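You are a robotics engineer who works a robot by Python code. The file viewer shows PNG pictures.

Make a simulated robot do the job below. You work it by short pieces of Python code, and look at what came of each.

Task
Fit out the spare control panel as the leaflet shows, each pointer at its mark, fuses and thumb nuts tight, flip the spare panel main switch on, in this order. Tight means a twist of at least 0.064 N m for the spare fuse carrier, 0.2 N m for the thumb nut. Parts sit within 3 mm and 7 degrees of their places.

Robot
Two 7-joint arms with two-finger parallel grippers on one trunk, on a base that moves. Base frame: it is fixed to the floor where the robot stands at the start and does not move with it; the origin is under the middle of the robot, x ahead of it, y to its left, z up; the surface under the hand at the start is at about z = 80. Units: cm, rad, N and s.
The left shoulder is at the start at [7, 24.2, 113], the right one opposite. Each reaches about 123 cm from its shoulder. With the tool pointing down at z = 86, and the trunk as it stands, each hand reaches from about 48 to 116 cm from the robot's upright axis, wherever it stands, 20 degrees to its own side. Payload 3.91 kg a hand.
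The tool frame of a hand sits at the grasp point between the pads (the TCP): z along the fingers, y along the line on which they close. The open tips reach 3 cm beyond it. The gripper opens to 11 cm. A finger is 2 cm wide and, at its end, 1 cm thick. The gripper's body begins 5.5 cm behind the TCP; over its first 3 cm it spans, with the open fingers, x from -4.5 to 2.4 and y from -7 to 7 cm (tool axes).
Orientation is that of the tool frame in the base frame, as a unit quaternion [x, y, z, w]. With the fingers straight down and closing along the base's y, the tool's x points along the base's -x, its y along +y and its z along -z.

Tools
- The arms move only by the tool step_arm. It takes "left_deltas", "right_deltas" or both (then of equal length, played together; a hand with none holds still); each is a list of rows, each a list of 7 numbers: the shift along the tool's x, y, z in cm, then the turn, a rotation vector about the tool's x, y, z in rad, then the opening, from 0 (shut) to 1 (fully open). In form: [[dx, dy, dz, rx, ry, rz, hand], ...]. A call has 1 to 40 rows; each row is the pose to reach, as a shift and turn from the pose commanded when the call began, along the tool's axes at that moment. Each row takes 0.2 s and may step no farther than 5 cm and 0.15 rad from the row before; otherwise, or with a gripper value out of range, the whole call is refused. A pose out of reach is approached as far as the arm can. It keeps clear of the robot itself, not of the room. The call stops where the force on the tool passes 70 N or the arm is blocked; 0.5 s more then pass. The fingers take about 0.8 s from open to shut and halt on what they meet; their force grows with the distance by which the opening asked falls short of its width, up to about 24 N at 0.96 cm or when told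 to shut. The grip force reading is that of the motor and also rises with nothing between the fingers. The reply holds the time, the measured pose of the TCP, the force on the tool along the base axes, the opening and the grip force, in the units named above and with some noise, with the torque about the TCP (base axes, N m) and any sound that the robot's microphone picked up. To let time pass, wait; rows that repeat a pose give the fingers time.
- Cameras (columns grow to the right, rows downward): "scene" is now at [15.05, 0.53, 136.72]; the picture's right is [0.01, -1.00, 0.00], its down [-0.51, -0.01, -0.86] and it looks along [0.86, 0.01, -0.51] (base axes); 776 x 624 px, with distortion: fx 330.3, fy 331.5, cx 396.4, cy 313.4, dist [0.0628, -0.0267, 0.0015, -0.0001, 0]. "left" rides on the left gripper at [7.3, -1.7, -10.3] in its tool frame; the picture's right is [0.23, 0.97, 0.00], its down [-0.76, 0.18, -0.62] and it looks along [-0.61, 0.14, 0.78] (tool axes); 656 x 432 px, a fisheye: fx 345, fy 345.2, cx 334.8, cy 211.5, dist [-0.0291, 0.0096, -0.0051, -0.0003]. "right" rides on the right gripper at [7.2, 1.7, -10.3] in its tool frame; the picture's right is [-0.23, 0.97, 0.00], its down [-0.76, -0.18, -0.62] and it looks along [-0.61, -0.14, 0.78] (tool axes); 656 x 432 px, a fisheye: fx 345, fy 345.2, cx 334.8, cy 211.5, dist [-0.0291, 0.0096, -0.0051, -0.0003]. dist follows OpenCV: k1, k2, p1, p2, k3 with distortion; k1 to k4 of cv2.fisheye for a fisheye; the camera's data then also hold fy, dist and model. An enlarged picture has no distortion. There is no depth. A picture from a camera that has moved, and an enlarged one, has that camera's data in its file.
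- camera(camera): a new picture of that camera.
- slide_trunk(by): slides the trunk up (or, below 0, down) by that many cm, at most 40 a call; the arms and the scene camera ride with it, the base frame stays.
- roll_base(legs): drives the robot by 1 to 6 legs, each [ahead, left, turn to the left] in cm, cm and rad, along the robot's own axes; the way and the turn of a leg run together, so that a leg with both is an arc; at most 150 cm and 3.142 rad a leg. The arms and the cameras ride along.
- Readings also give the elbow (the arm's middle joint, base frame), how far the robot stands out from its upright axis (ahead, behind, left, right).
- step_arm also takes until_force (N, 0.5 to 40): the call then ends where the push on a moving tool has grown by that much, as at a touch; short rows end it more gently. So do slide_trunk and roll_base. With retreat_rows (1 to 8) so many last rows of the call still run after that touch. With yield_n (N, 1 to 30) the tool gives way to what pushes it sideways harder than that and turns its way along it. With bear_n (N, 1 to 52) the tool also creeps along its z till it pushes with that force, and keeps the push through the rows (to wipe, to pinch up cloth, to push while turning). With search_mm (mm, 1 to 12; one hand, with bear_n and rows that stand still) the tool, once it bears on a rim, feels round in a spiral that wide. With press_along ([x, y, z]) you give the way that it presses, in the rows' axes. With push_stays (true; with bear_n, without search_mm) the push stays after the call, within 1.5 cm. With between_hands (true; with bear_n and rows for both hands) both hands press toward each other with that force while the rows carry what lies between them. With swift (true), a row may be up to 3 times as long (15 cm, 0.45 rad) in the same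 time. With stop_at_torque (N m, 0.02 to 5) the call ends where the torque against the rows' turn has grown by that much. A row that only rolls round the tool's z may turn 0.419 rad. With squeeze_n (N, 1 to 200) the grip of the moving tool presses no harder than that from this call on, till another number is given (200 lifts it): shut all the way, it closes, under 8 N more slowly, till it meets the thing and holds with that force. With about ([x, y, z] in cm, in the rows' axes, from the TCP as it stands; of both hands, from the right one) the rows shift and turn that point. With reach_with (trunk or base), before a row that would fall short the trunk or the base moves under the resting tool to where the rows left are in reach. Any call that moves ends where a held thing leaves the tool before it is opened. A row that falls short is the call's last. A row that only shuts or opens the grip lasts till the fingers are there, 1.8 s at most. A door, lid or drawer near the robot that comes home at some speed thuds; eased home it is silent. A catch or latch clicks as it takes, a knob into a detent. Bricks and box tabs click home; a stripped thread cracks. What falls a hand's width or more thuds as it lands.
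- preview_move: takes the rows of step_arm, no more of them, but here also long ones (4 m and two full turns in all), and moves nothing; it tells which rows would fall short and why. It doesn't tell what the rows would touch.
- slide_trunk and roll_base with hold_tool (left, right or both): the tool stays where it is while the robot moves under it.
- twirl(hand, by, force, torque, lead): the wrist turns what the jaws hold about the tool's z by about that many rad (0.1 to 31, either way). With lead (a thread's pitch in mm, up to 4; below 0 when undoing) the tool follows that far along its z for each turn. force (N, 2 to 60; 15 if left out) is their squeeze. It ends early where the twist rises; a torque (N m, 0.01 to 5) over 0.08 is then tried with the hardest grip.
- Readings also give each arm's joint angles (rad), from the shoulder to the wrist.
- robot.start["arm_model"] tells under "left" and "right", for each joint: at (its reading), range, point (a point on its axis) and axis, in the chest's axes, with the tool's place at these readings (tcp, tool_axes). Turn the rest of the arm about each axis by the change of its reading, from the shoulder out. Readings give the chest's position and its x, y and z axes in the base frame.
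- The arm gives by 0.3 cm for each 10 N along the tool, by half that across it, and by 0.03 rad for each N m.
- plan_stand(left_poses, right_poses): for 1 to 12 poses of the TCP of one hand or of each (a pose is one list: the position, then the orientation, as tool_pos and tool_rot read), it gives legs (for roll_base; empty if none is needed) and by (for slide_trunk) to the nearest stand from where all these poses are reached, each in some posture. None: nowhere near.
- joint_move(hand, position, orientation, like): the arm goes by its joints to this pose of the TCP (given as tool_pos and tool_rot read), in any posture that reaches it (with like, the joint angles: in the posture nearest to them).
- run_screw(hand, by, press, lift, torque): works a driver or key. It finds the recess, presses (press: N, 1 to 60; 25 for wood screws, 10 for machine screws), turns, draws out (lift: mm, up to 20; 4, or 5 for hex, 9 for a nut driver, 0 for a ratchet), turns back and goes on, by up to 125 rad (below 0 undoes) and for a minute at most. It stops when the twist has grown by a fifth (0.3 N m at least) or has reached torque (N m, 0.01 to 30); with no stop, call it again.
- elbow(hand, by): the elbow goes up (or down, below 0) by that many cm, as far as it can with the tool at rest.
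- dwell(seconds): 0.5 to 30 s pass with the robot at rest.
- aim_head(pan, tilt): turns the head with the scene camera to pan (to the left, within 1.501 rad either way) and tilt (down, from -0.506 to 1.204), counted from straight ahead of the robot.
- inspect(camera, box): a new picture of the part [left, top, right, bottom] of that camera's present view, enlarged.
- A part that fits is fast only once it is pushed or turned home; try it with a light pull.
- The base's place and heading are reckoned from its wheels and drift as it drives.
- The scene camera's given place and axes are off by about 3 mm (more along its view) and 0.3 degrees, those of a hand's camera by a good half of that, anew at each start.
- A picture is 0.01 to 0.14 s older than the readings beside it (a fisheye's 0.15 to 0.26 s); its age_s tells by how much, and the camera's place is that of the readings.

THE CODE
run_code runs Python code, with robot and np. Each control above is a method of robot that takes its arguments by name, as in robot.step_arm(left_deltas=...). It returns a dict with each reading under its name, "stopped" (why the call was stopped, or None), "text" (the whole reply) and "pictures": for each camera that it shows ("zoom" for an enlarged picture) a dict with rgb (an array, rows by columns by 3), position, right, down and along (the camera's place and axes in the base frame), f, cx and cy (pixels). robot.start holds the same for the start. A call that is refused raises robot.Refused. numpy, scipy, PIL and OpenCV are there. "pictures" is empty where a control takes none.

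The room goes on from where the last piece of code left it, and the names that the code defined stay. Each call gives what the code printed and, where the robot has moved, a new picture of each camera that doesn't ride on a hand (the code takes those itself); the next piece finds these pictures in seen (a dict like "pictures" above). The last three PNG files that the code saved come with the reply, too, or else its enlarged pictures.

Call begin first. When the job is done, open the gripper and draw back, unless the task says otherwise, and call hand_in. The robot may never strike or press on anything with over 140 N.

Request:
begin()

```text
The code runs in /workdir/runs/start0.
time: 0.0
left_tool_pos: [56.48, 51.78, 121.04]
left_tool_rot: [0.0, 1.0, 0.0, -0.001]
left_contact_force: [1.1, -0.2, 0.7]
left_wrist_torque: [0.04, 0.02, -0.03]
left_finger_gap: 11.01
left_gripper_force: 0.1
left_joint angles: [1.904, 1.403, -1.372, 2.018, 1.864, -2.012, 0.686]
left_elbow: [18.86, 77.17, 117.8]
right_tool_pos: [73.88, -2.3, 120.7]
right_tool_rot: [0.0, 1.0, -0.001, 0.0]
right_contact_force: [-0.3, -0.4, -0.1]
right_wrist_torque: [-0.04, 0.0, 0.01]
right_finger_gap: 11.0
right_gripper_force: 0.2
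right_joint angles: [1.644, 0.452, -1.147, 1.696, -1.443, 2.009, -1.855]
right_elbow: [57.07, -44.96, 118.26]
trunk travel left (down, up): [-57.5, 36.5]
robot x, y, heading: [-0.04, -0.04, 0.002]
stands out: [79.6, 27.0, 85.8, 53.7]
chest position: [0.81, 0.44, 113.31]
chest axes: [[1.0, 0.0, -0.0075], [0.0, 1.0, -0.003], [0.0075, 0.003, 1.0]]
head pan, tilt: [0.014, 0.531]
at 0 s; pictures: scene
```

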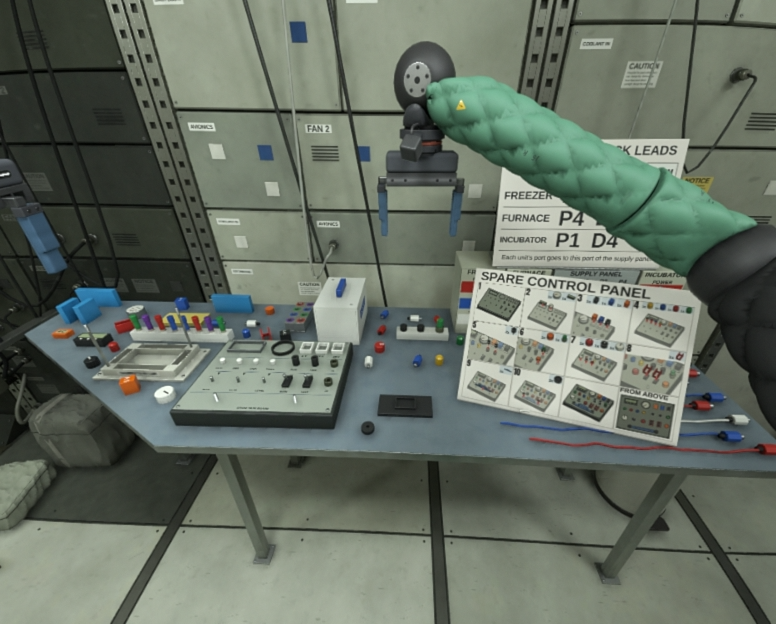

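```python
print(robot.start.keys())
print(robot.start['arm_model'])
from PIL import Image
def save(p,name):
    Image.fromarray(p['rgb']).save(name)
r=robot.inspect(camera='scene',box=[450,255,710,455]); save(r['pictures']['zoom'],'a.png')
print(r['text'], {k:v for k,v in r['pictures']['zoom'].items() if k!='rgb'}, r['pictures']['zoom']['rgb'].shape)
r=robot.inspect(camera='scene',box=[160,270,460,450]); save(r['pictures']['zoom'],'b.png')
r=robot.inspect(camera='scene',box=[20,260,280,450]); save(r['pictures']['zoom'],'c.png')
```

```text
dict_keys(['stopped', 'text', 'time', 'left_tool_pos', 'left_tool_rot', 'left_contact_force', 'left_wrist_torque', 'left_finger_gap', 'left_gripper_force', 'left_joint angles', 'left_elbow', 'right_tool_pos', 'right_tool_rot', 'right_contact_force', 'right_wrist_torque', 'right_finger_gap', 'right_gripper_force', 'right_joint angles', 'right_elbow', 'trunk travel left (down, up)', 'robot x, y, heading', 'stands out', 'chest position', 'chest axes', 'head pan, tilt', 'pictures', 'arm_model'])
{'left': {'at': [1.90346, 1.4029, -1.37148, 2.01743, 1.86401, -2.01167, 0.68591], 'range': [[-1.15192, 2.96706], [-0.40143, 2.56563], [-2.56563, 2.56563], [0.03491, 2.51327], [-2.86234, 2.86234], [-2.00713, 2.00713], [-3.00197, 3.00197]], 'point': [[6.16, 15.24, -0.25], [6.16, 23.91, -0.22], [8.71, 39.9, 0.73], [17.82, 76.6, 4.84], [30.78, 70.45, 12.78], [54.34, 50.94, 27.49], [54.42, 50.97, 21.99]], 'axis': [[0.0, -1.0, -0.003], [-0.3337, -0.0029, 0.9427], [-0.1576, -0.9858, -0.0588], [0.5112, -0.0305, -0.8589], [-0.694, 0.5749, -0.4334], [-0.6331, -0.7739, -0.0129], [-0.0138, -0.0053, 0.9999]], 'slides': [False, False, False, False, False, False, False], 'tcp': [54.6, 51.04, 8.49], 'tool_axes': [[-0.9999, -0.0002, -0.0138], [-0.0003, 1.0, 0.0053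], [0.0138, 0.0053, -0.9999]]}, 'right': {'at': [1.64358, 0.45239, -1.14616, 1.69663, -1.44409, 2.00957, -1.85581], 'range': [[-1.15192, 2.96706], [-0.40143, 2.56563], [-2.56563, 2.56563], [0.03491, 2.51327], [-2.86234, 2.86234], [-2.00713, 2.00713], [-3.00197, 3.00197]], 'point': [[6.16, -15.93, -0.34], [6.16, -24.59, -0.37], [20.7, -31.69, 0.78], [55.99, -45.2, 5.11], [63.44, -32.59, 12.49], [71.87, -3.17, 27.17], [71.95, -3.15, 21.67]], 'axis': [[0.0, -1.0, -0.003], [0.0801, 0.003, -0.9968], [0.8965, -0.4373, 0.0707], [-0.2525, -0.3733, 0.8927], [0.2486, 0.8666, 0.4327], [-0.9595, 0.2813, -0.0122], [0.0142, 0.0049, -0.9999]], 'slides': [False, False, False, False, False, False, False], 'tcp': [72.14, -3.08, 8.17], 'tool_axes': [[-0.9999, 0.0001, -0.0142], [0.0, 1.0, 0.0049], [0.0142, 0.0049, -0.9999]]}}
3.10 times; it has an f, cx and cy of its own {'position': array([ 15.05,   0.53, 136.72]), 'right': array([ 0.0136, -0.9999,  0.0029]), 'down': array([-0.5119, -0.0095, -0.859 ]), 'along': array([ 0.8589,  0.0102, -0.512 ]), 'f': 1023.4, 'cx': -164.1, 'cy': 188.4, 'age_s': 0.028} (628, 776, 3)
at 0 s; pictures: a.png, b.png, c.png
```

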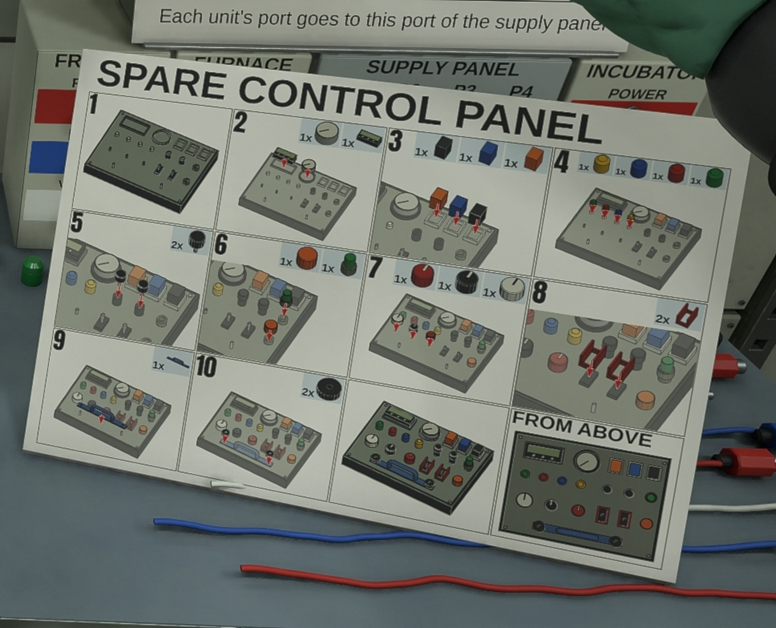

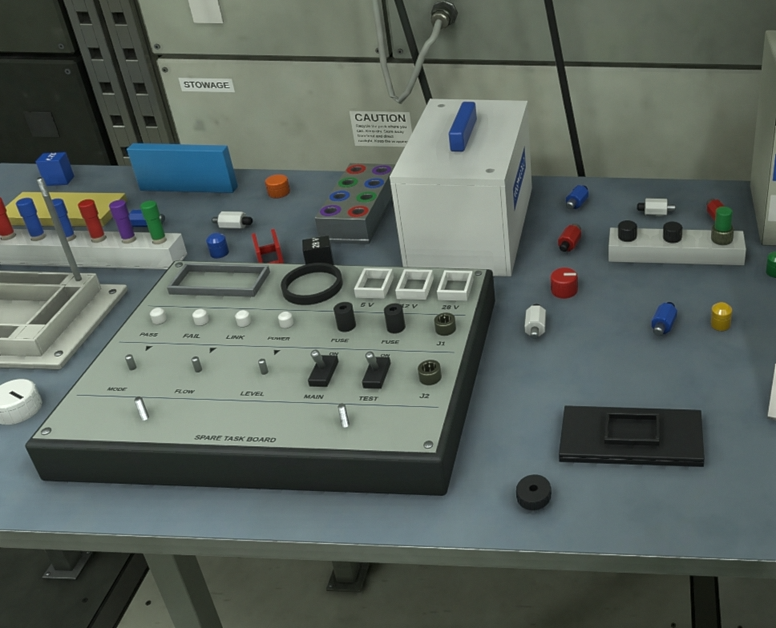

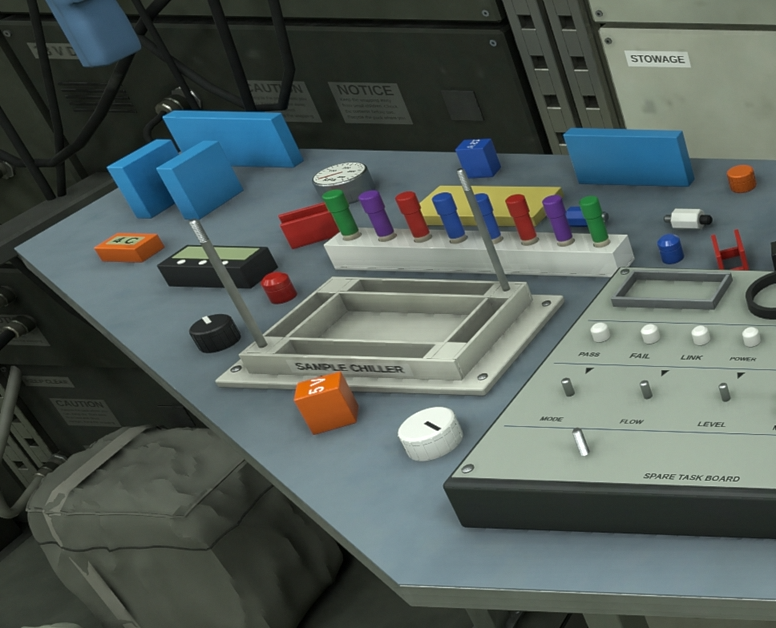

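```python
def zoom(cam,box,name=None):
    r=robot.inspect(camera=cam,box=[int(round(b)) for b in box]); p=r['pictures']['zoom']
    if name: save(p,name)
    return p
zoom('scene',[470,275,590,370],'a.png')
zoom('scene',[570,280,700,385],'b.png')
zoom('scene',[455,355,575,430],'c.png')
```

```text
at 0 s; pictures: a.png, b.png, c.png
```

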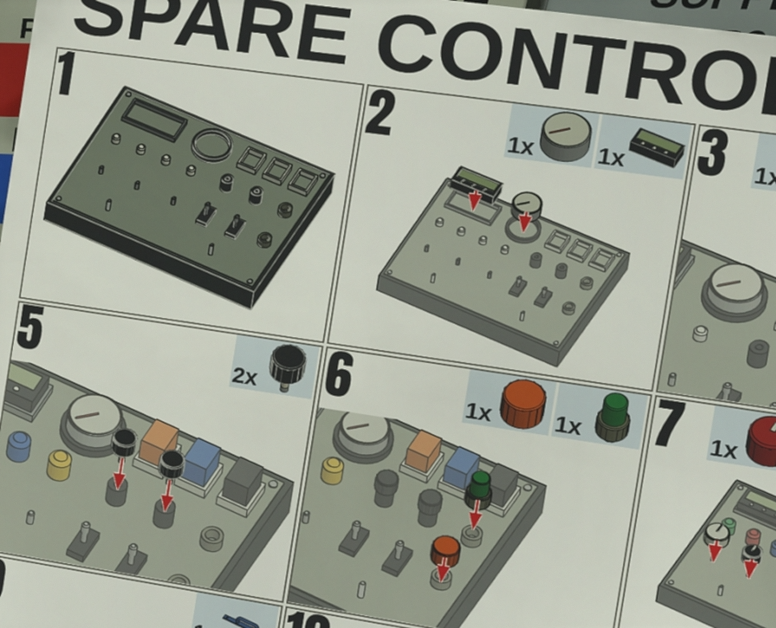

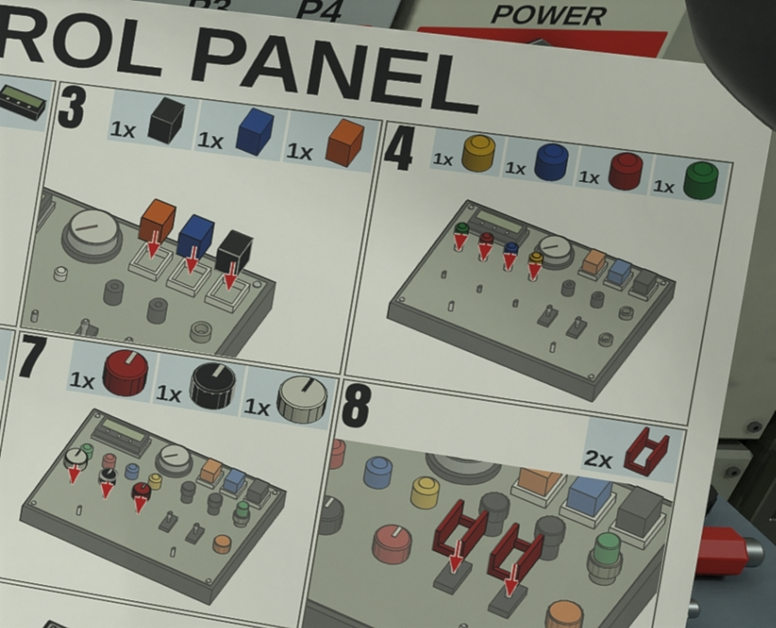

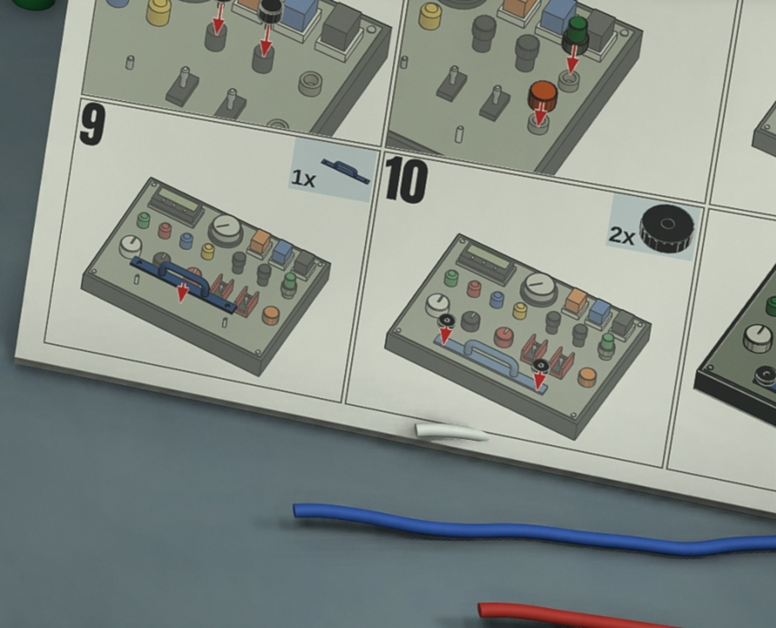

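```python
zoom('scene',[555,365,690,450],'a.png')
zoom('scene',[610,385,685,445],'b.png')
zoom('scene',[565,330,695,400],'c.png')
```

```text
at 0 s; pictures: a.png, b.png, c.png
```

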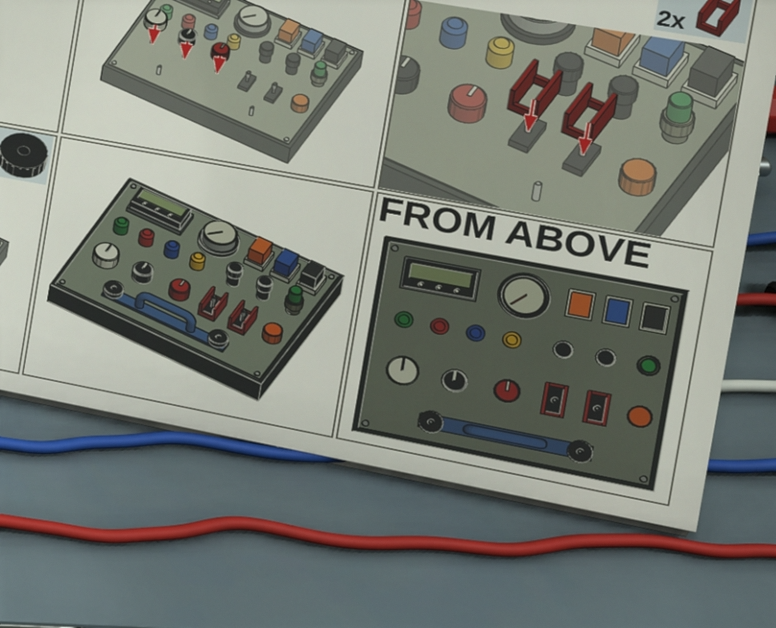

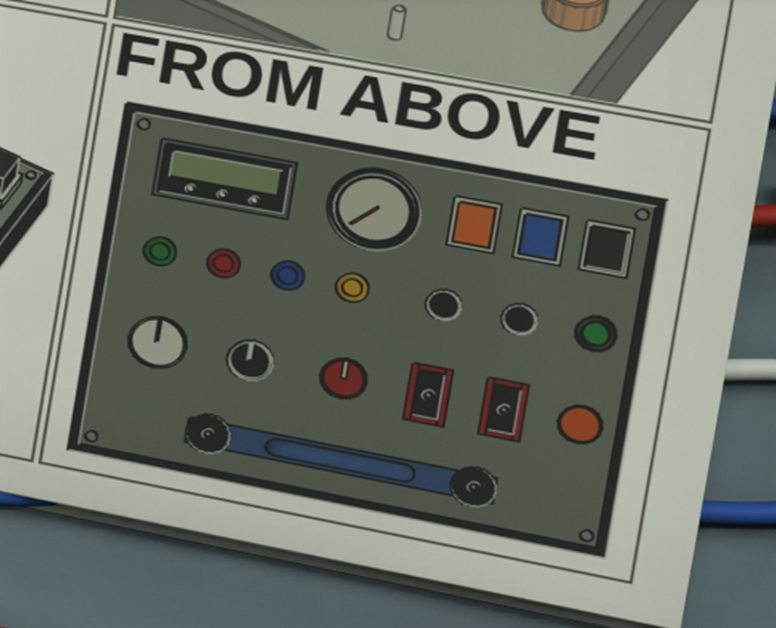

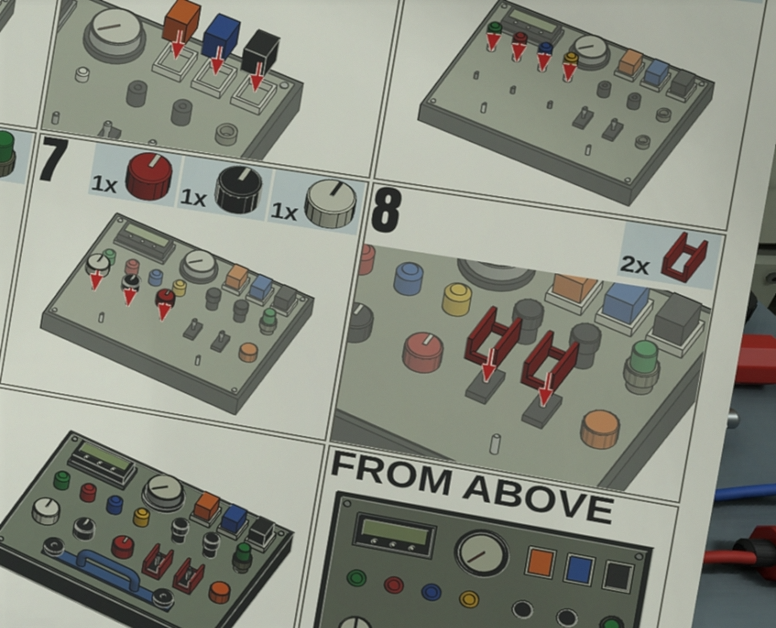

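```python
import cv2
from scipy.spatial.transform import Rotation as R
np.set_printoptions(precision=3,suppress=True,linewidth=160)
print({k:v for k,v in robot.start['pictures']['scene'].items() if k!='rgb'})
def ray(p,u,v):
    fx=p['f']; fy=p.get('fy',fx)
    K=np.array([[fx,0,p['cx']],[0,fy,p['cy']],[0,0,1.]])
    if p.get('dist') is not None and len(p.get('dist'))>0:
        pt=np.array([[[u,v]]],float); D=np.array(p['dist'],float)
        if len(D)==4: x,y=cv2.fisheye.undistortPoints(pt,K,D)[0,0]
        else: x,y=cv2.undistortPoints(pt,K,D)[0,0]
    else: x,y=(u-p['cx'])/fx,(v-p['cy'])/fy
    d=x*np.array(p['right'])+y*np.array(p['down'])+np.array(p['along'])
    return np.array(p['position'],float),d/np.linalg.norm(d)
def onz(p,u,v,z):
    o,d=ray(p,u,v); return o+d*(z-o[2])/d[2]
def proj(p,X):
    X=np.atleast_2d(np.array(X,float))-np.array(p['position'])
    c=np.stack([X@np.array(p['right']),X@np.array(p['down']),X@np.array(p['along'])],1)
    fx=p['f']; fy=p.get('fy',fx)
    K=np.array([[fx,0,p['cx']],[0,fy,p['cy']],[0,0,1.]])
    if p.get('dist') is not None and len(p.get('dist'))>0:
        D=np.array(p['dist'],float)
        if len(D)==4: uv=cv2.fisheye.projectPoints(c[None],np.zeros(3),np.zeros(3),K,D)[0][0]
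        else: uv=cv2.projectPoints(c,np.zeros(3),np.zeros(3),K,D)[0][:,0]
    else: uv=np.stack([c[:,0]/c[:,2]*fx+p['cx'],c[:,1]/c[:,2]*fy+p['cy']],1)
    return uv if len(uv)>1 else uv[0]
def tri(obs):
    A=np.zeros((3,3));b=np.zeros(3);rs=[]
    for p,u,v in obs:
        o,d=ray(p,u,v);M=np.eye(3)-np.outer(d,d);A+=M;b+=M@o;rs.append((o,M))
    X=np.linalg.solve(A,b)
    return X,[float(np.linalg.norm(M@(X-o))) for o,M in rs]
S0=robot.start['pictures']['scene']
for n,(u,v),z in [('panel fl',(172,412),83),('panel fr',(337,416),83),('br',(352,342),83),('bl',(227,339),83),('table corner',(158,450),80),('table edge',(600,468),80),('table left',(24,334),80),('table back',(200,303),80),('tb',(420,309),80),('nut',(368,428),80.5),('gauge',(136,310),82),('leaflet',(458,400),80),('leaflet',(678,445),80),('green',(460,340),81)]:
    print(n,onz(S0,u,v,z))
zoom('scene',[20,280,150,380],'a.png');zoom('scene',[120,280,250,380],'b.png');zoom('scene',[220,275,350,375],'c.png')
```

```text
{'position': array([ 15.05,   0.53, 136.72]), 'right': array([ 0.014, -1.   ,  0.003]), 'down': array([-0.512, -0.009, -0.859]), 'along': array([ 0.859,  0.01 , -0.512]), 'f': 330.3, 'cx': 396.4, 'cy': 313.4, 'fy': 331.5, 'dist': array([ 0.063, -0.027,  0.002, -0.   ,  0.   ]), 'model': 'radial', 'age_s': 0.028}
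panel fl [64.526 47.696 83.   ]
panel fr [63.472 13.378 83.   ]
br [89.539 13.681 83.   ]
bl [90.572 48.33  83.   ]
table corner [57.775 47.308 80.   ]
table edge [ 55.124 -36.915  80.   ]
table left [ 96.78  110.562  80.   ]
table back [116.068  69.775  80.   ]
tb [113.289  -6.396  80.   ]
nut [62.613  6.956 80.5  ]
gauge [107.604  84.759  82.   ]
leaflet [ 71.343 -13.181  80.   ]
leaflet [ 60.681 -54.788  80.   ]
green [ 93.867 -17.003  81.   ]
at 0 s; pictures: a.png, b.png, c.png
```

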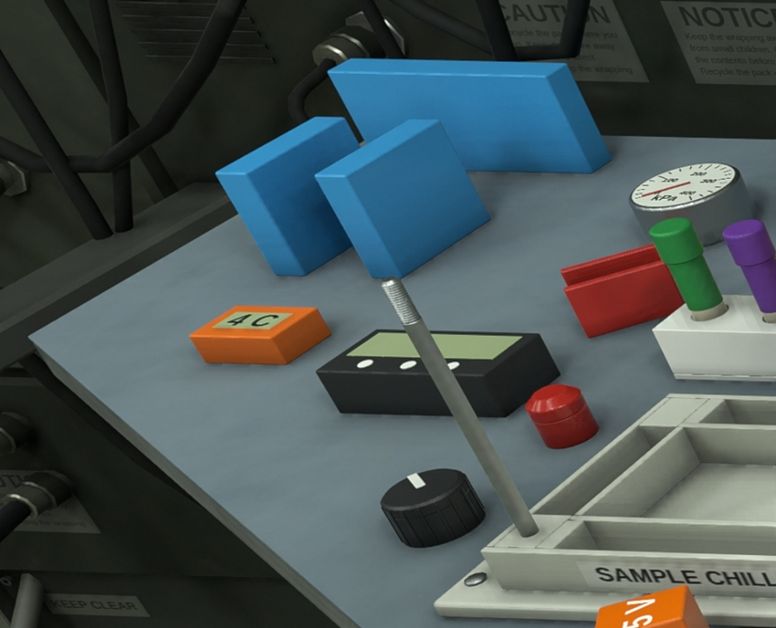

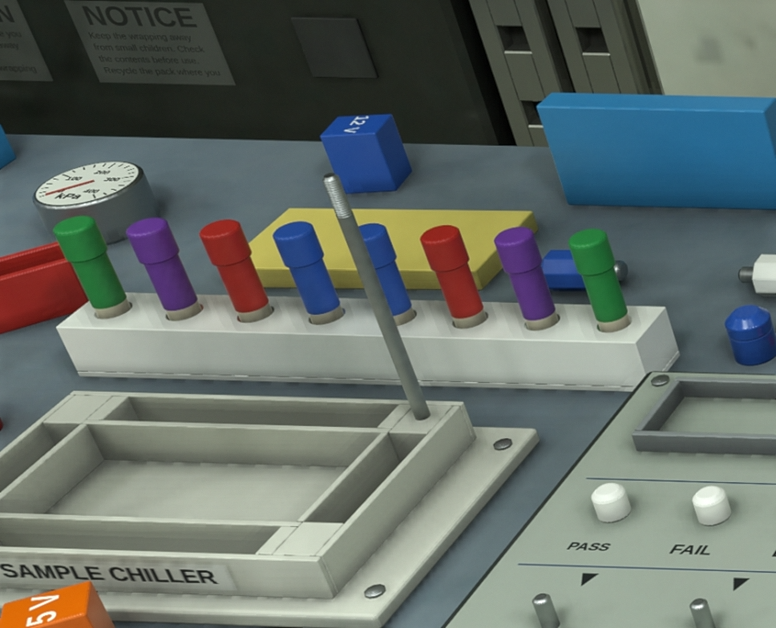

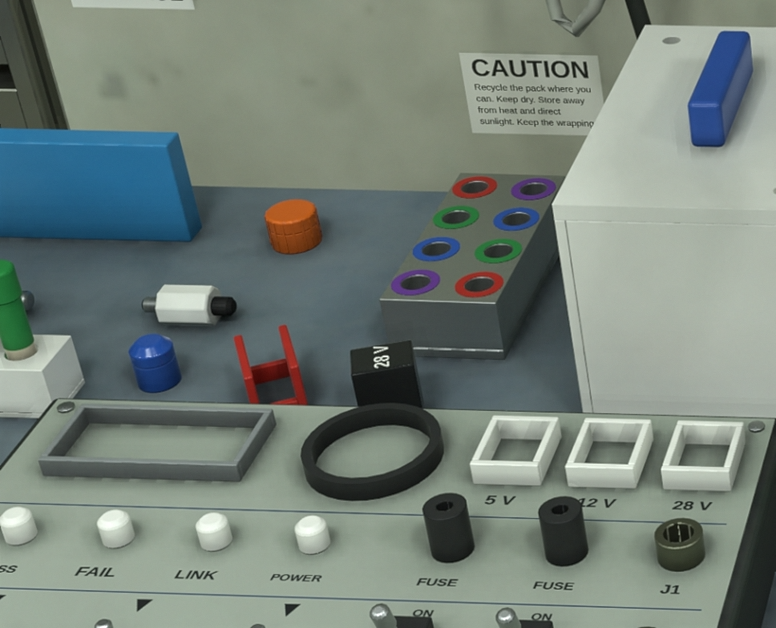

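```python
def cam(c,name=None):
    r=robot.camera(camera=c); p=r['pictures'][c]
    if name: save(p,name)
    return p
L=cam('left','a.png');Rr=cam('right','b.png')
print({k:v for k,v in L.items() if k!='rgb'})
zoom('scene',[340,280,470,440],'c.png')
```

```text
{'position': array([ 49.11,  50.12, 131.36]), 'right': array([-0.227,  0.974, -0.001]), 'down': array([0.762, 0.178, 0.623]), 'along': array([ 0.607,  0.14 , -0.782]), 'f': 345.0, 'cx': 334.8, 'cy': 211.5, 'fy': 345.2, 'dist': array([-0.029,  0.01 , -0.005, -0.   ]), 'model': 'fisheye', 'age_s': 0.207}
at 0 s; pictures: a.png, b.png, c.png
```

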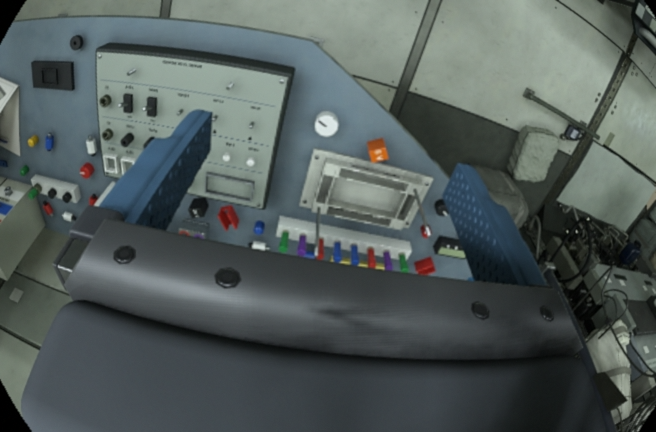

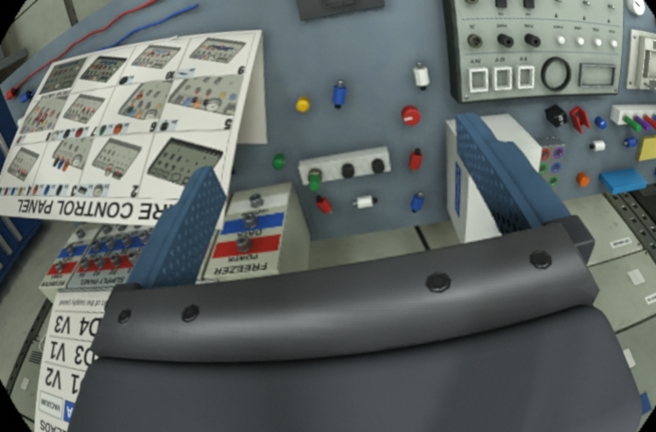

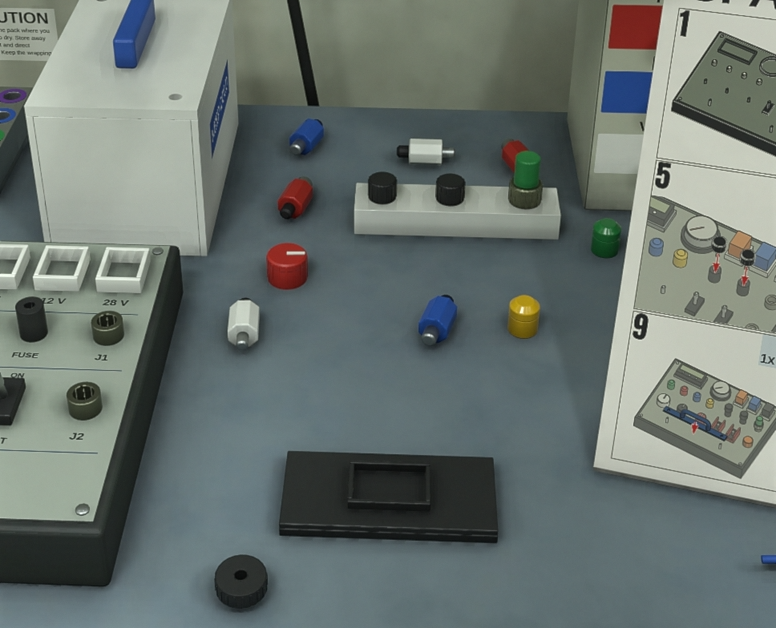

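```python
zoom('right',[420,100,560,250],'a.png');zoom('right',[0,0,330,300],'b.png');zoom('scene',[620,330,776,480],'c.png')
```

```text
at 0 s; pictures: a.png, b.png, c.png
```

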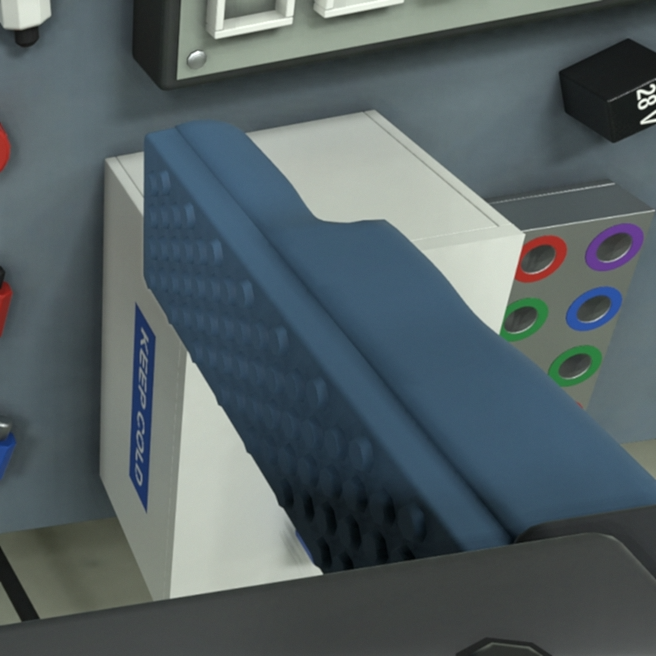

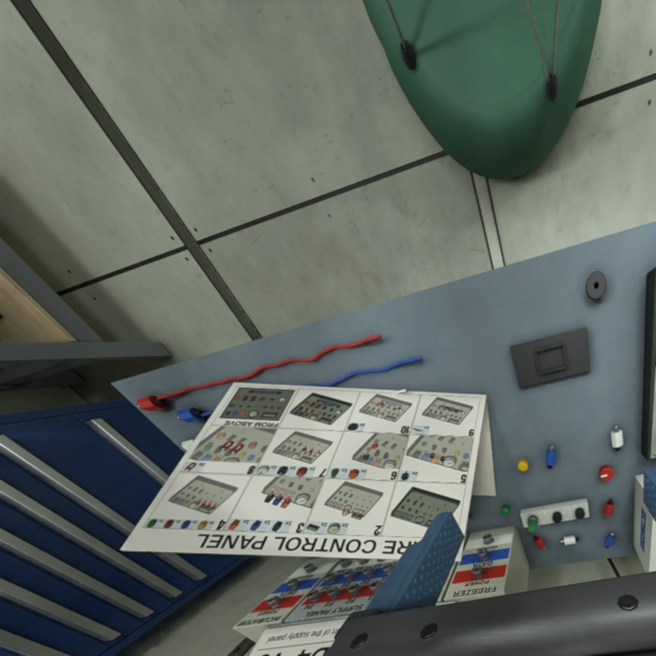

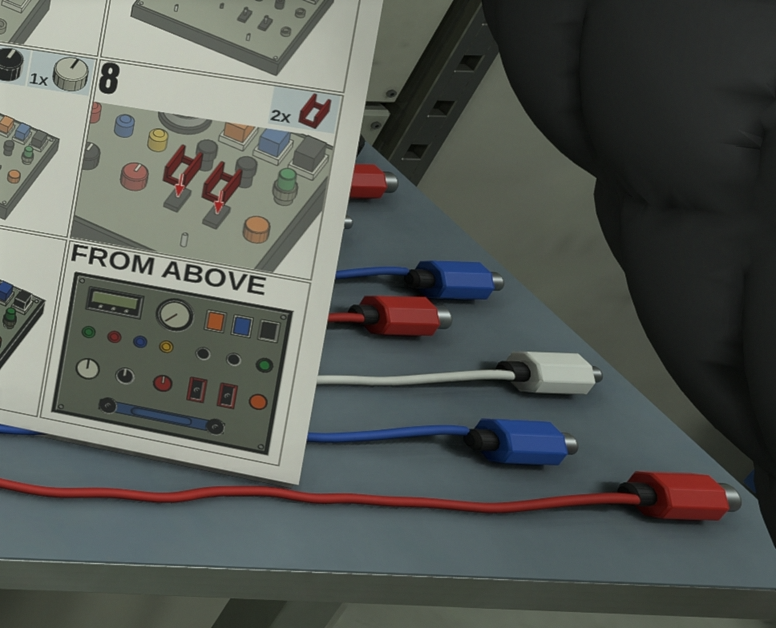

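```python
r=robot.aim_head(pan=1.1,tilt=0.6); print(r['text']); cam('scene','a.png')
r=robot.aim_head(pan=-1.2,tilt=0.6); cam('scene','b.png')
r=robot.aim_head(pan=0.35,tilt=0.6)
```

```text
time: 1.7
left_tool_pos: [56.51, 51.81, 121.03]
left_tool_rot: [0.0, 1.0, -0.001, -0.001]
left_contact_force: [-0.1, 0.0, -0.3]
left_wrist_torque: [0.01, 0.01, 0.01]
left_finger_gap: 11.01
left_gripper_force: 0.0
left_joint angles: [1.902, 1.403, -1.372, 2.016, 1.864, -2.012, 0.686]
left_elbow: [18.86, 77.17, 117.8]
right_tool_pos: [73.88, -2.3, 120.66]
right_tool_rot: [0.0, 1.0, -0.001, -0.001]
right_contact_force: [0.4, -0.6, 0.0]
right_wrist_torque: [0.01, 0.01, 0.02]
right_finger_gap: 11.0
right_gripper_force: 0.1
right_joint angles: [1.644, 0.452, -1.147, 1.696, -1.443, 2.011, -1.855]
right_elbow: [57.04, -44.7, 118.2]
trunk travel left (down, up): [-57.5, 36.5]
robot x, y, heading: [-0.04, -0.04, 0.002]
stands out: [79.7, 27.0, 85.8, 53.6]
chest position: [0.81, 0.44, 113.31]
chest axes: [[1.0, -0.0001, -0.0075], [0.0, 1.0, -0.0031], [0.0075, 0.0031, 1.0]]
head pan, tilt: [1.1, 0.6]
at 6 s; pictures: scene, a.png, b.png
```

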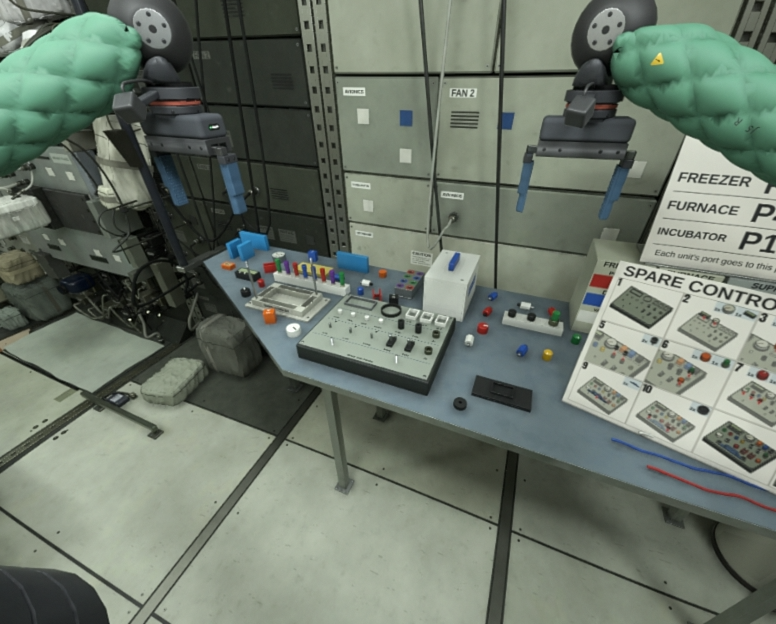

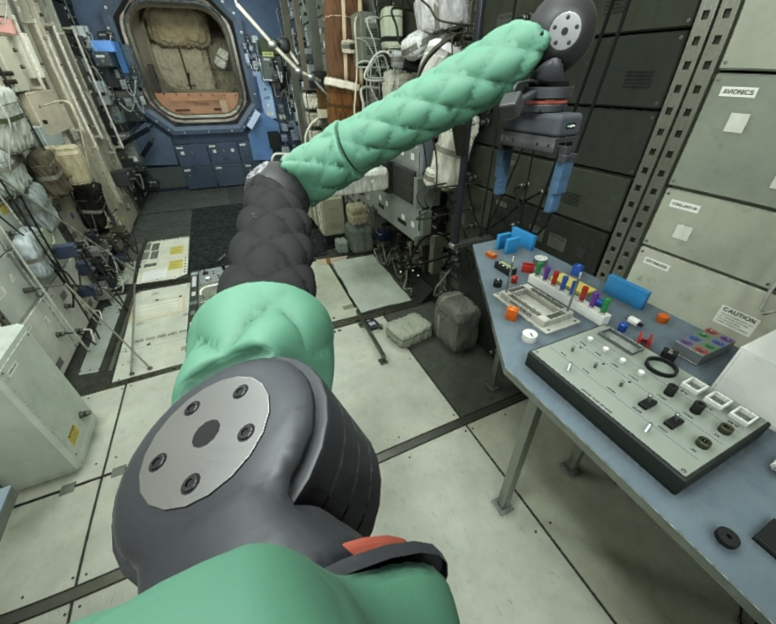

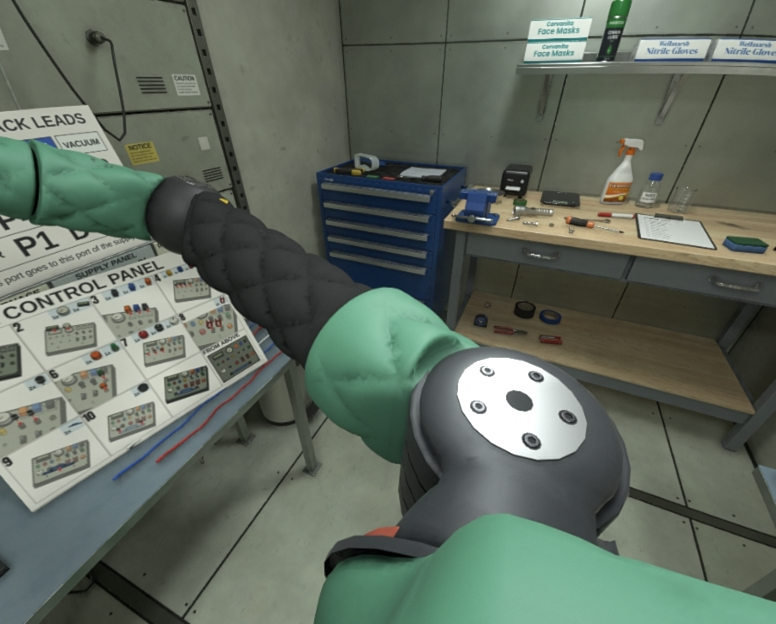

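```python
r=robot.aim_head(pan=1.5,tilt=0.6); cam('scene','a.png')
r=robot.aim_head(pan=-1.5,tilt=0.6); cam('scene','b.png')
r=robot.aim_head(pan=0.35,tilt=0.6)
```

```text
at 13 s; pictures: scene, a.png, b.png
```

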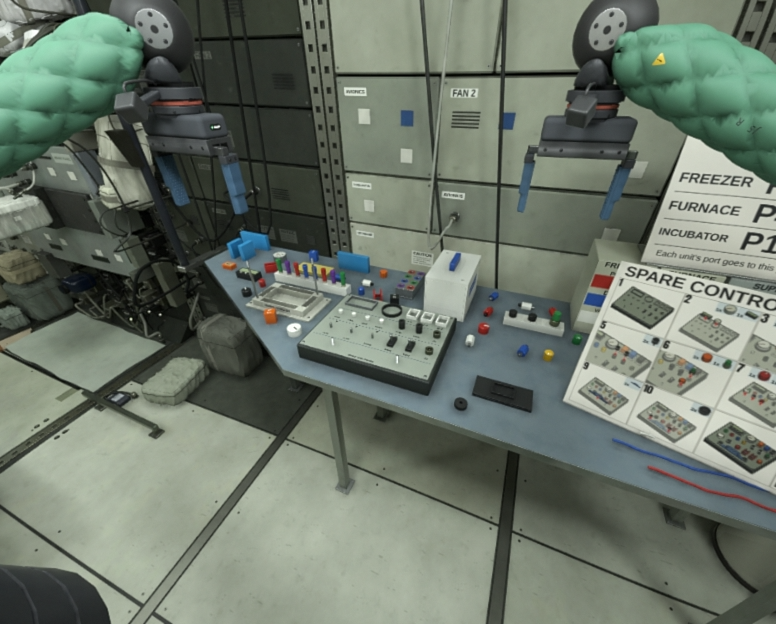

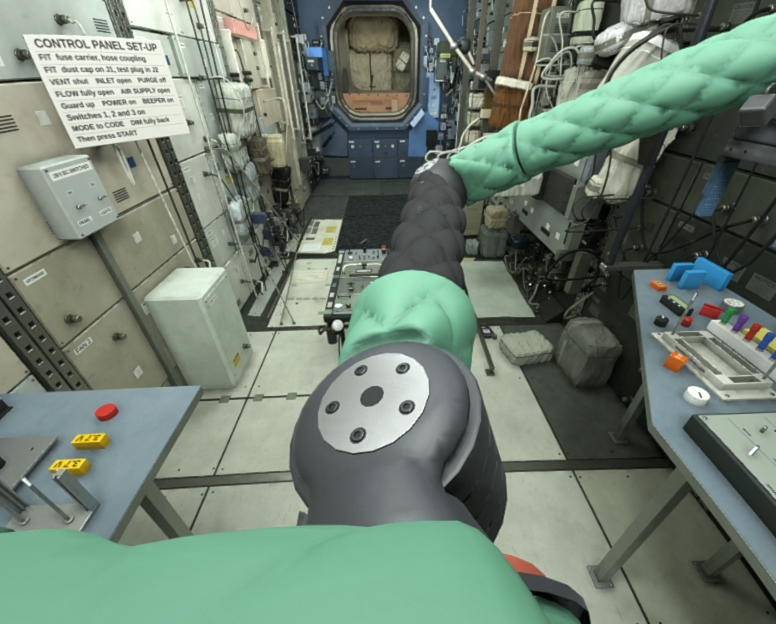

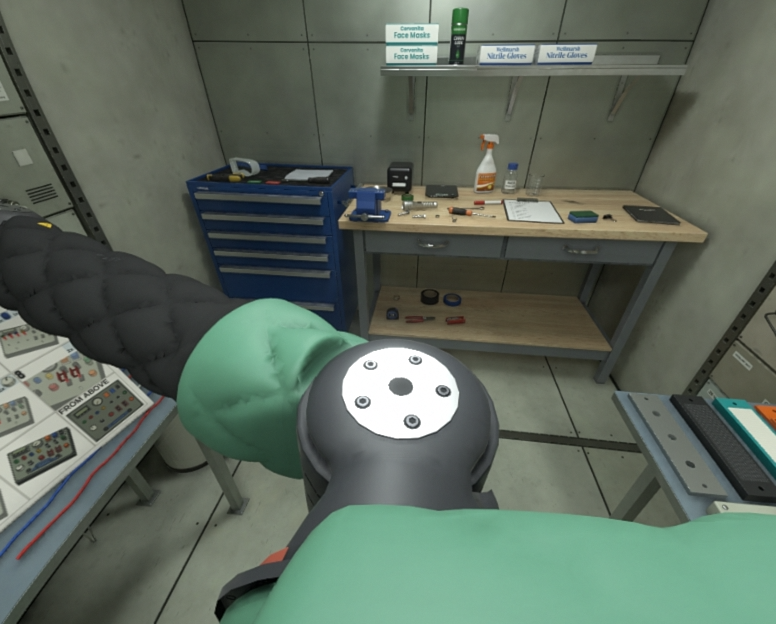

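```python
ST={}
def upd(r):
    for k,v in r.items():
        if k not in('pictures',): ST[k]=v
    return r
upd(robot.dwell(seconds=0.5))
GR={'left':1.0,'right':1.0}
def pose(h): return np.array(ST[h+'_tool_pos'],float),R.from_quat(ST[h+'_tool_rot'])
def Rdown(yaw=0.,):  # yaw deg about base z; 0: tool x along -x
    return R.from_euler('z',yaw,degrees=True)*R.from_quat([0,1,0,0])
def yawof(h):
    x=pose(h)[1].apply([-1,0,0]); return np.degrees(np.arctan2(x[1],x[0]))
def brief(h,r=None):
    p,q=pose(h); z=q.apply([0,0,1])
    print(h,'pos',p,'yaw %.1f'%yawof(h),'zax',z,'F',np.array(ST[h+'_contact_force']),'T',np.array(ST[h+'_wrist_torque']),'gap',ST[h+'_finger_gap'],'gf',ST[h+'_gripper_force'],'stop',ST.get('stopped'))
def extra(r):
    keys=('time','left_','right_','trunk travel','robot x','stands out','chest','head pan')
    return [l for l in r['text'].split('\n') if l and not l.startswith(keys)]
def mkrows(h,pos,rot,g,step=4.0,rstep=0.13,n=None,ease=True,frm=None):
    p,q=frm if frm is not None else pose(h)
    d=q.inv().apply(np.array(pos,float)-p) if pos is not None else np.zeros(3)
    rv=(q.inv()*rot).as_rotvec() if rot is not None else np.zeros(3)
    if n is None: n=int(max(1,np.ceil(max(np.linalg.norm(d)/step,np.linalg.norm(rv)/rstep))))
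    if ease and n>=3:
        n+=1; w=np.ones(n); w[0]=w[-1]=0.5; s=np.cumsum(w)/w.sum()
    else: s=np.arange(1,n+1)/n
    return [[*map(float,d*t),*map(float,rv*t),float(g)] for t in s]
def step(h,rows,**kw):
    r=upd(robot.step_arm(**{h+'_deltas':rows},**kw)); GR[h]=rows[-1][6]
    e=extra(r)
    if e: print('  >>',e)
    return r
def goto(h,pos=None,rot=None,g=None,step_=4.0,rstep=0.13,hold=0,**kw):
    if g is None: g=GR[h]
    rows=mkrows(h,pos,rot,g,step_,rstep)
    if len(rows)+hold>40:
        r=step(h,rows[:len(rows)//2],**kw)
        if r['stopped']: return r
        return goto(h,pos,rot,g,step_,rstep,hold,**kw)
    return step(h,rows+[rows[-1]]*hold,**kw)
def prev(h,pos,rot):
    rows=mkrows(h,pos,rot,GR[h],n=1)
    r=robot.preview_move(**{h+'_deltas':rows}); print(r['text']); return r
prev('left',[85,55,121],Rdown(0))
prev('right',[85,5,121],Rdown(0))
```

```text
every row is in reach
every row is in reach
at 14 s; pictures: scene
```

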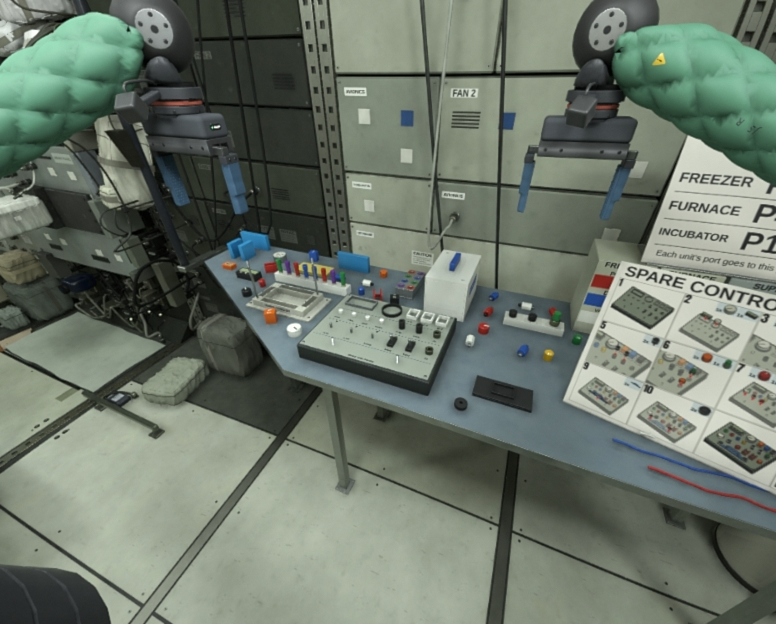

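```python
goto('left',[88,62,121],Rdown(0)); brief('left')
goto('right',[92,5,121],Rdown(0)); brief('right')
L=cam('left','a.png');Rr=cam('right','b.png')
r=robot.aim_head(pan=1.3,tilt=0.6)
```

```text
>> ["left joints allow a turn about the tool's z of: [3.142, -2.793]"]
left pos [ 87.81  61.82 120.97] yaw -0.0 zax [-0.002 -0.002 -1.   ] F [-0.7 -0.4 -0.2] T [ 0.05 -0.02  0.01] gap 11.01 gf 0.1 stop None
  >> ["right joints allow a turn about the tool's z of: [5.411, -0.698]"]
right pos [ 92.02   4.98 121.35] yaw -0.0 zax [-0.002 -0.002 -1.   ] F [-0.5 -0.1 -0.1] T [ 0.   -0.01  0.  ] gap 11.0 gf 0.1 stop None
at 20 s; pictures: scene, a.png, b.png
```

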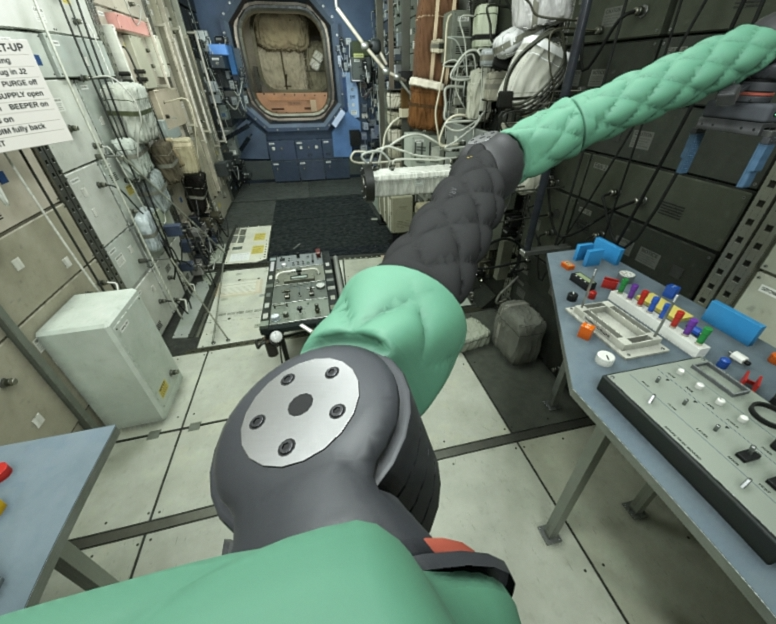

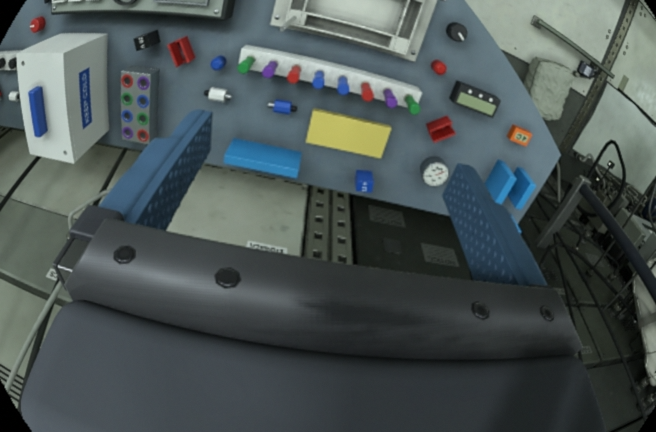

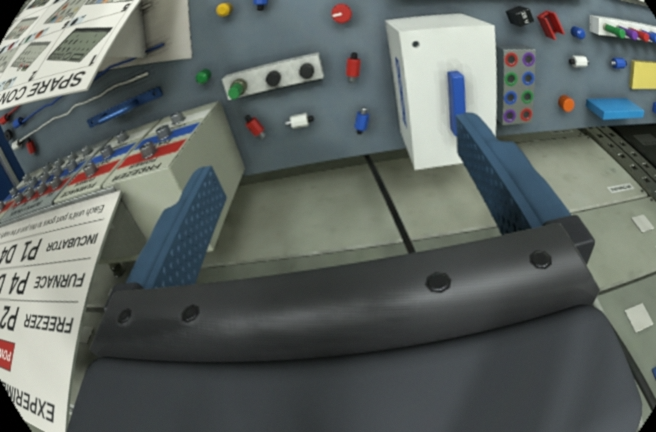

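```python
Z1=zoom('right',[0,30,220,190],'a.png')
print(onz(Rr,125,105,81),onz(Rr,90,124,80.5),onz(Rr,160,92,80.5))
zoom('left',[100,20,330,190],'b.png');zoom('left',[340,10,570,220],'c.png')
```

```text
[ 92.38  -33.138  81.   ] [ 92.752 -43.785  80.5  ] [ 92.881 -25.456  80.5  ]
at 20 s; pictures: a.png, b.png, c.png
```

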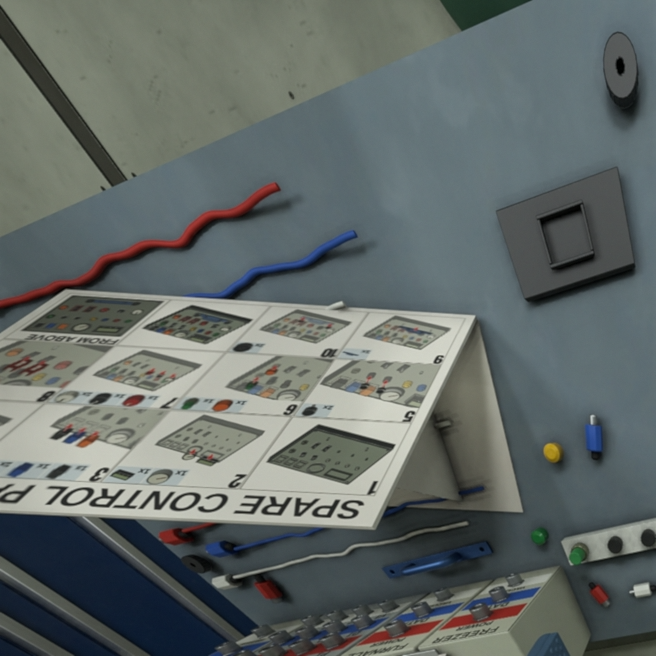

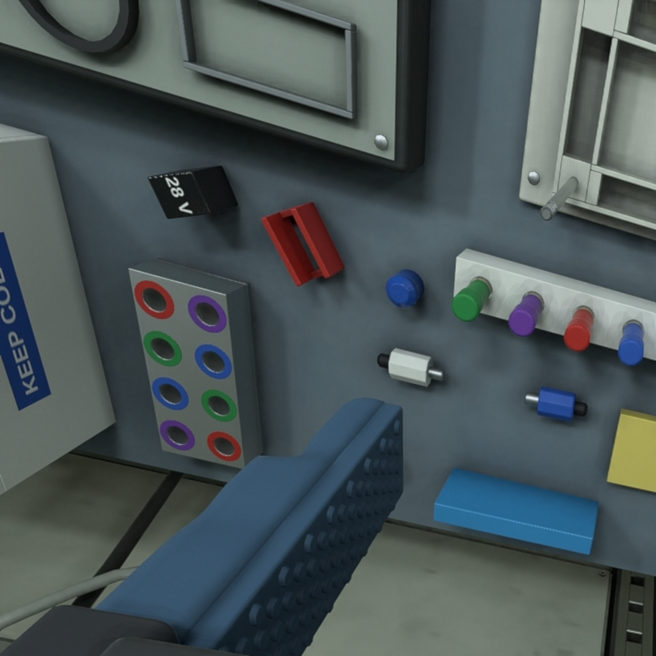

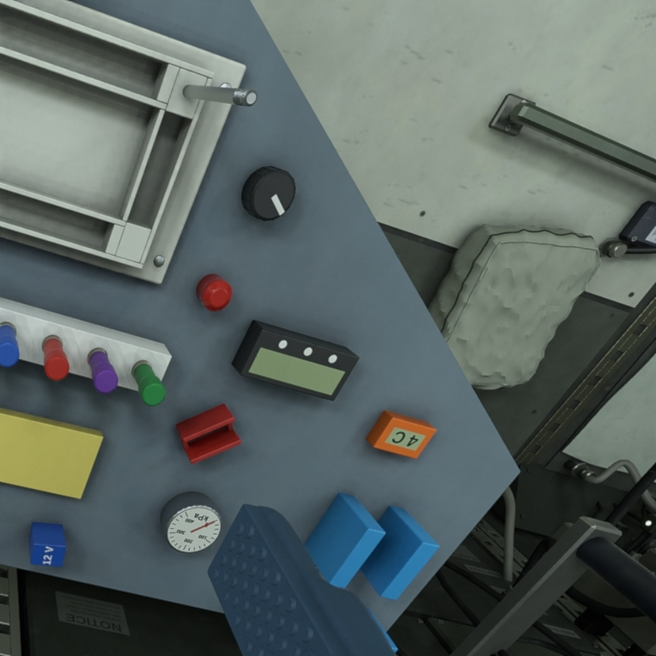

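```python
s=seen['scene']
for z in (60,80,90): print(z,onz(s,262,328,z),onz(s,275,338,z),onz(s,330,255,z))
print('nut2',onz(Z1,197,565,81.2),'leaflet top',[onz(Z1,378,527,z) for z in (100,105)])
P={}
for n,u,v,z in [('gauge',433,172,82.5),('display',476,99,82),('r12',365,183,83),('r28',146,41,83),('lensR',438,67,82),('lensB',218,63,82),('knobK',457,31,82),('guard1',180,51,81.5),('guard2',441,129,81.5)]:
    P[n]=onz(L,u,v,z);print(n,P[n])
for n,u,v,z in [('lensG',203,76,82),('lensY',223,9,82),('knobR',342,13,82),('plug',236,89,85),('fuse1',275,79,84),('fuse2',307,71,84),('cap',567,104,81.5)]:
    P[n]=onz(Rr,u,v,z);print(n,P[n])
q=[0,1,0,0]
print(robot.plan_stand(left_poses=[[108,85,83]+q,[113,68,83]+q,[66,53,83]+q,[66,20,86]+q,[88,18,86]+q],right_poses=[[94,-17,83]+q,[66,20,86]+q,[88,45,86]+q,[62,7,83]+q])['text'])
```

```text
60 [-14.249 120.084  60.   ] [ -9.401 112.41   60.   ] [ 17.493 178.782  60.   ]
80 [-8.234 90.9   80.   ] [-4.659 85.242 80.   ] [ 15.17  134.179  80.   ]
90 [-5.226 76.308 90.   ] [-2.289 71.657 90.   ] [ 14.009 111.878  90.   ]
nut2 [ 84.309 -72.05   81.2  ] leaflet top [array([ 85.619, -22.259, 100.   ]), array([ 85.475, -17.705, 105.   ])]
gauge [106.225  83.435  82.5  ]
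display [91.688 85.675 82.   ]
r12 [110.925  72.492  83.   ]
r28 [92.522 33.701 83.   ]
lensR [88.764 77.789 82.   ]
lensB [95.335 45.8   82.   ]
knobK [82.435 78.738 82.   ]
guard1 [94.182 39.149 81.5  ]
guard2 [98.599 82.143 81.5  ]
lensG [ 92.765 -16.172  82.   ]
lensY [83.876 -9.636 82.   ]
knobR [89.348  6.374 82.   ]
plug [ 95.781 -10.676  85.   ]
fuse1 [96.214 -4.977 84.   ]
fuse2 [96.246 -0.242 84.   ]
cap [109.004  43.242  81.5  ]
legs: [[30.0, 30.0, 0.0]]
by: 20.0
at 20 s; pictures: scene
```

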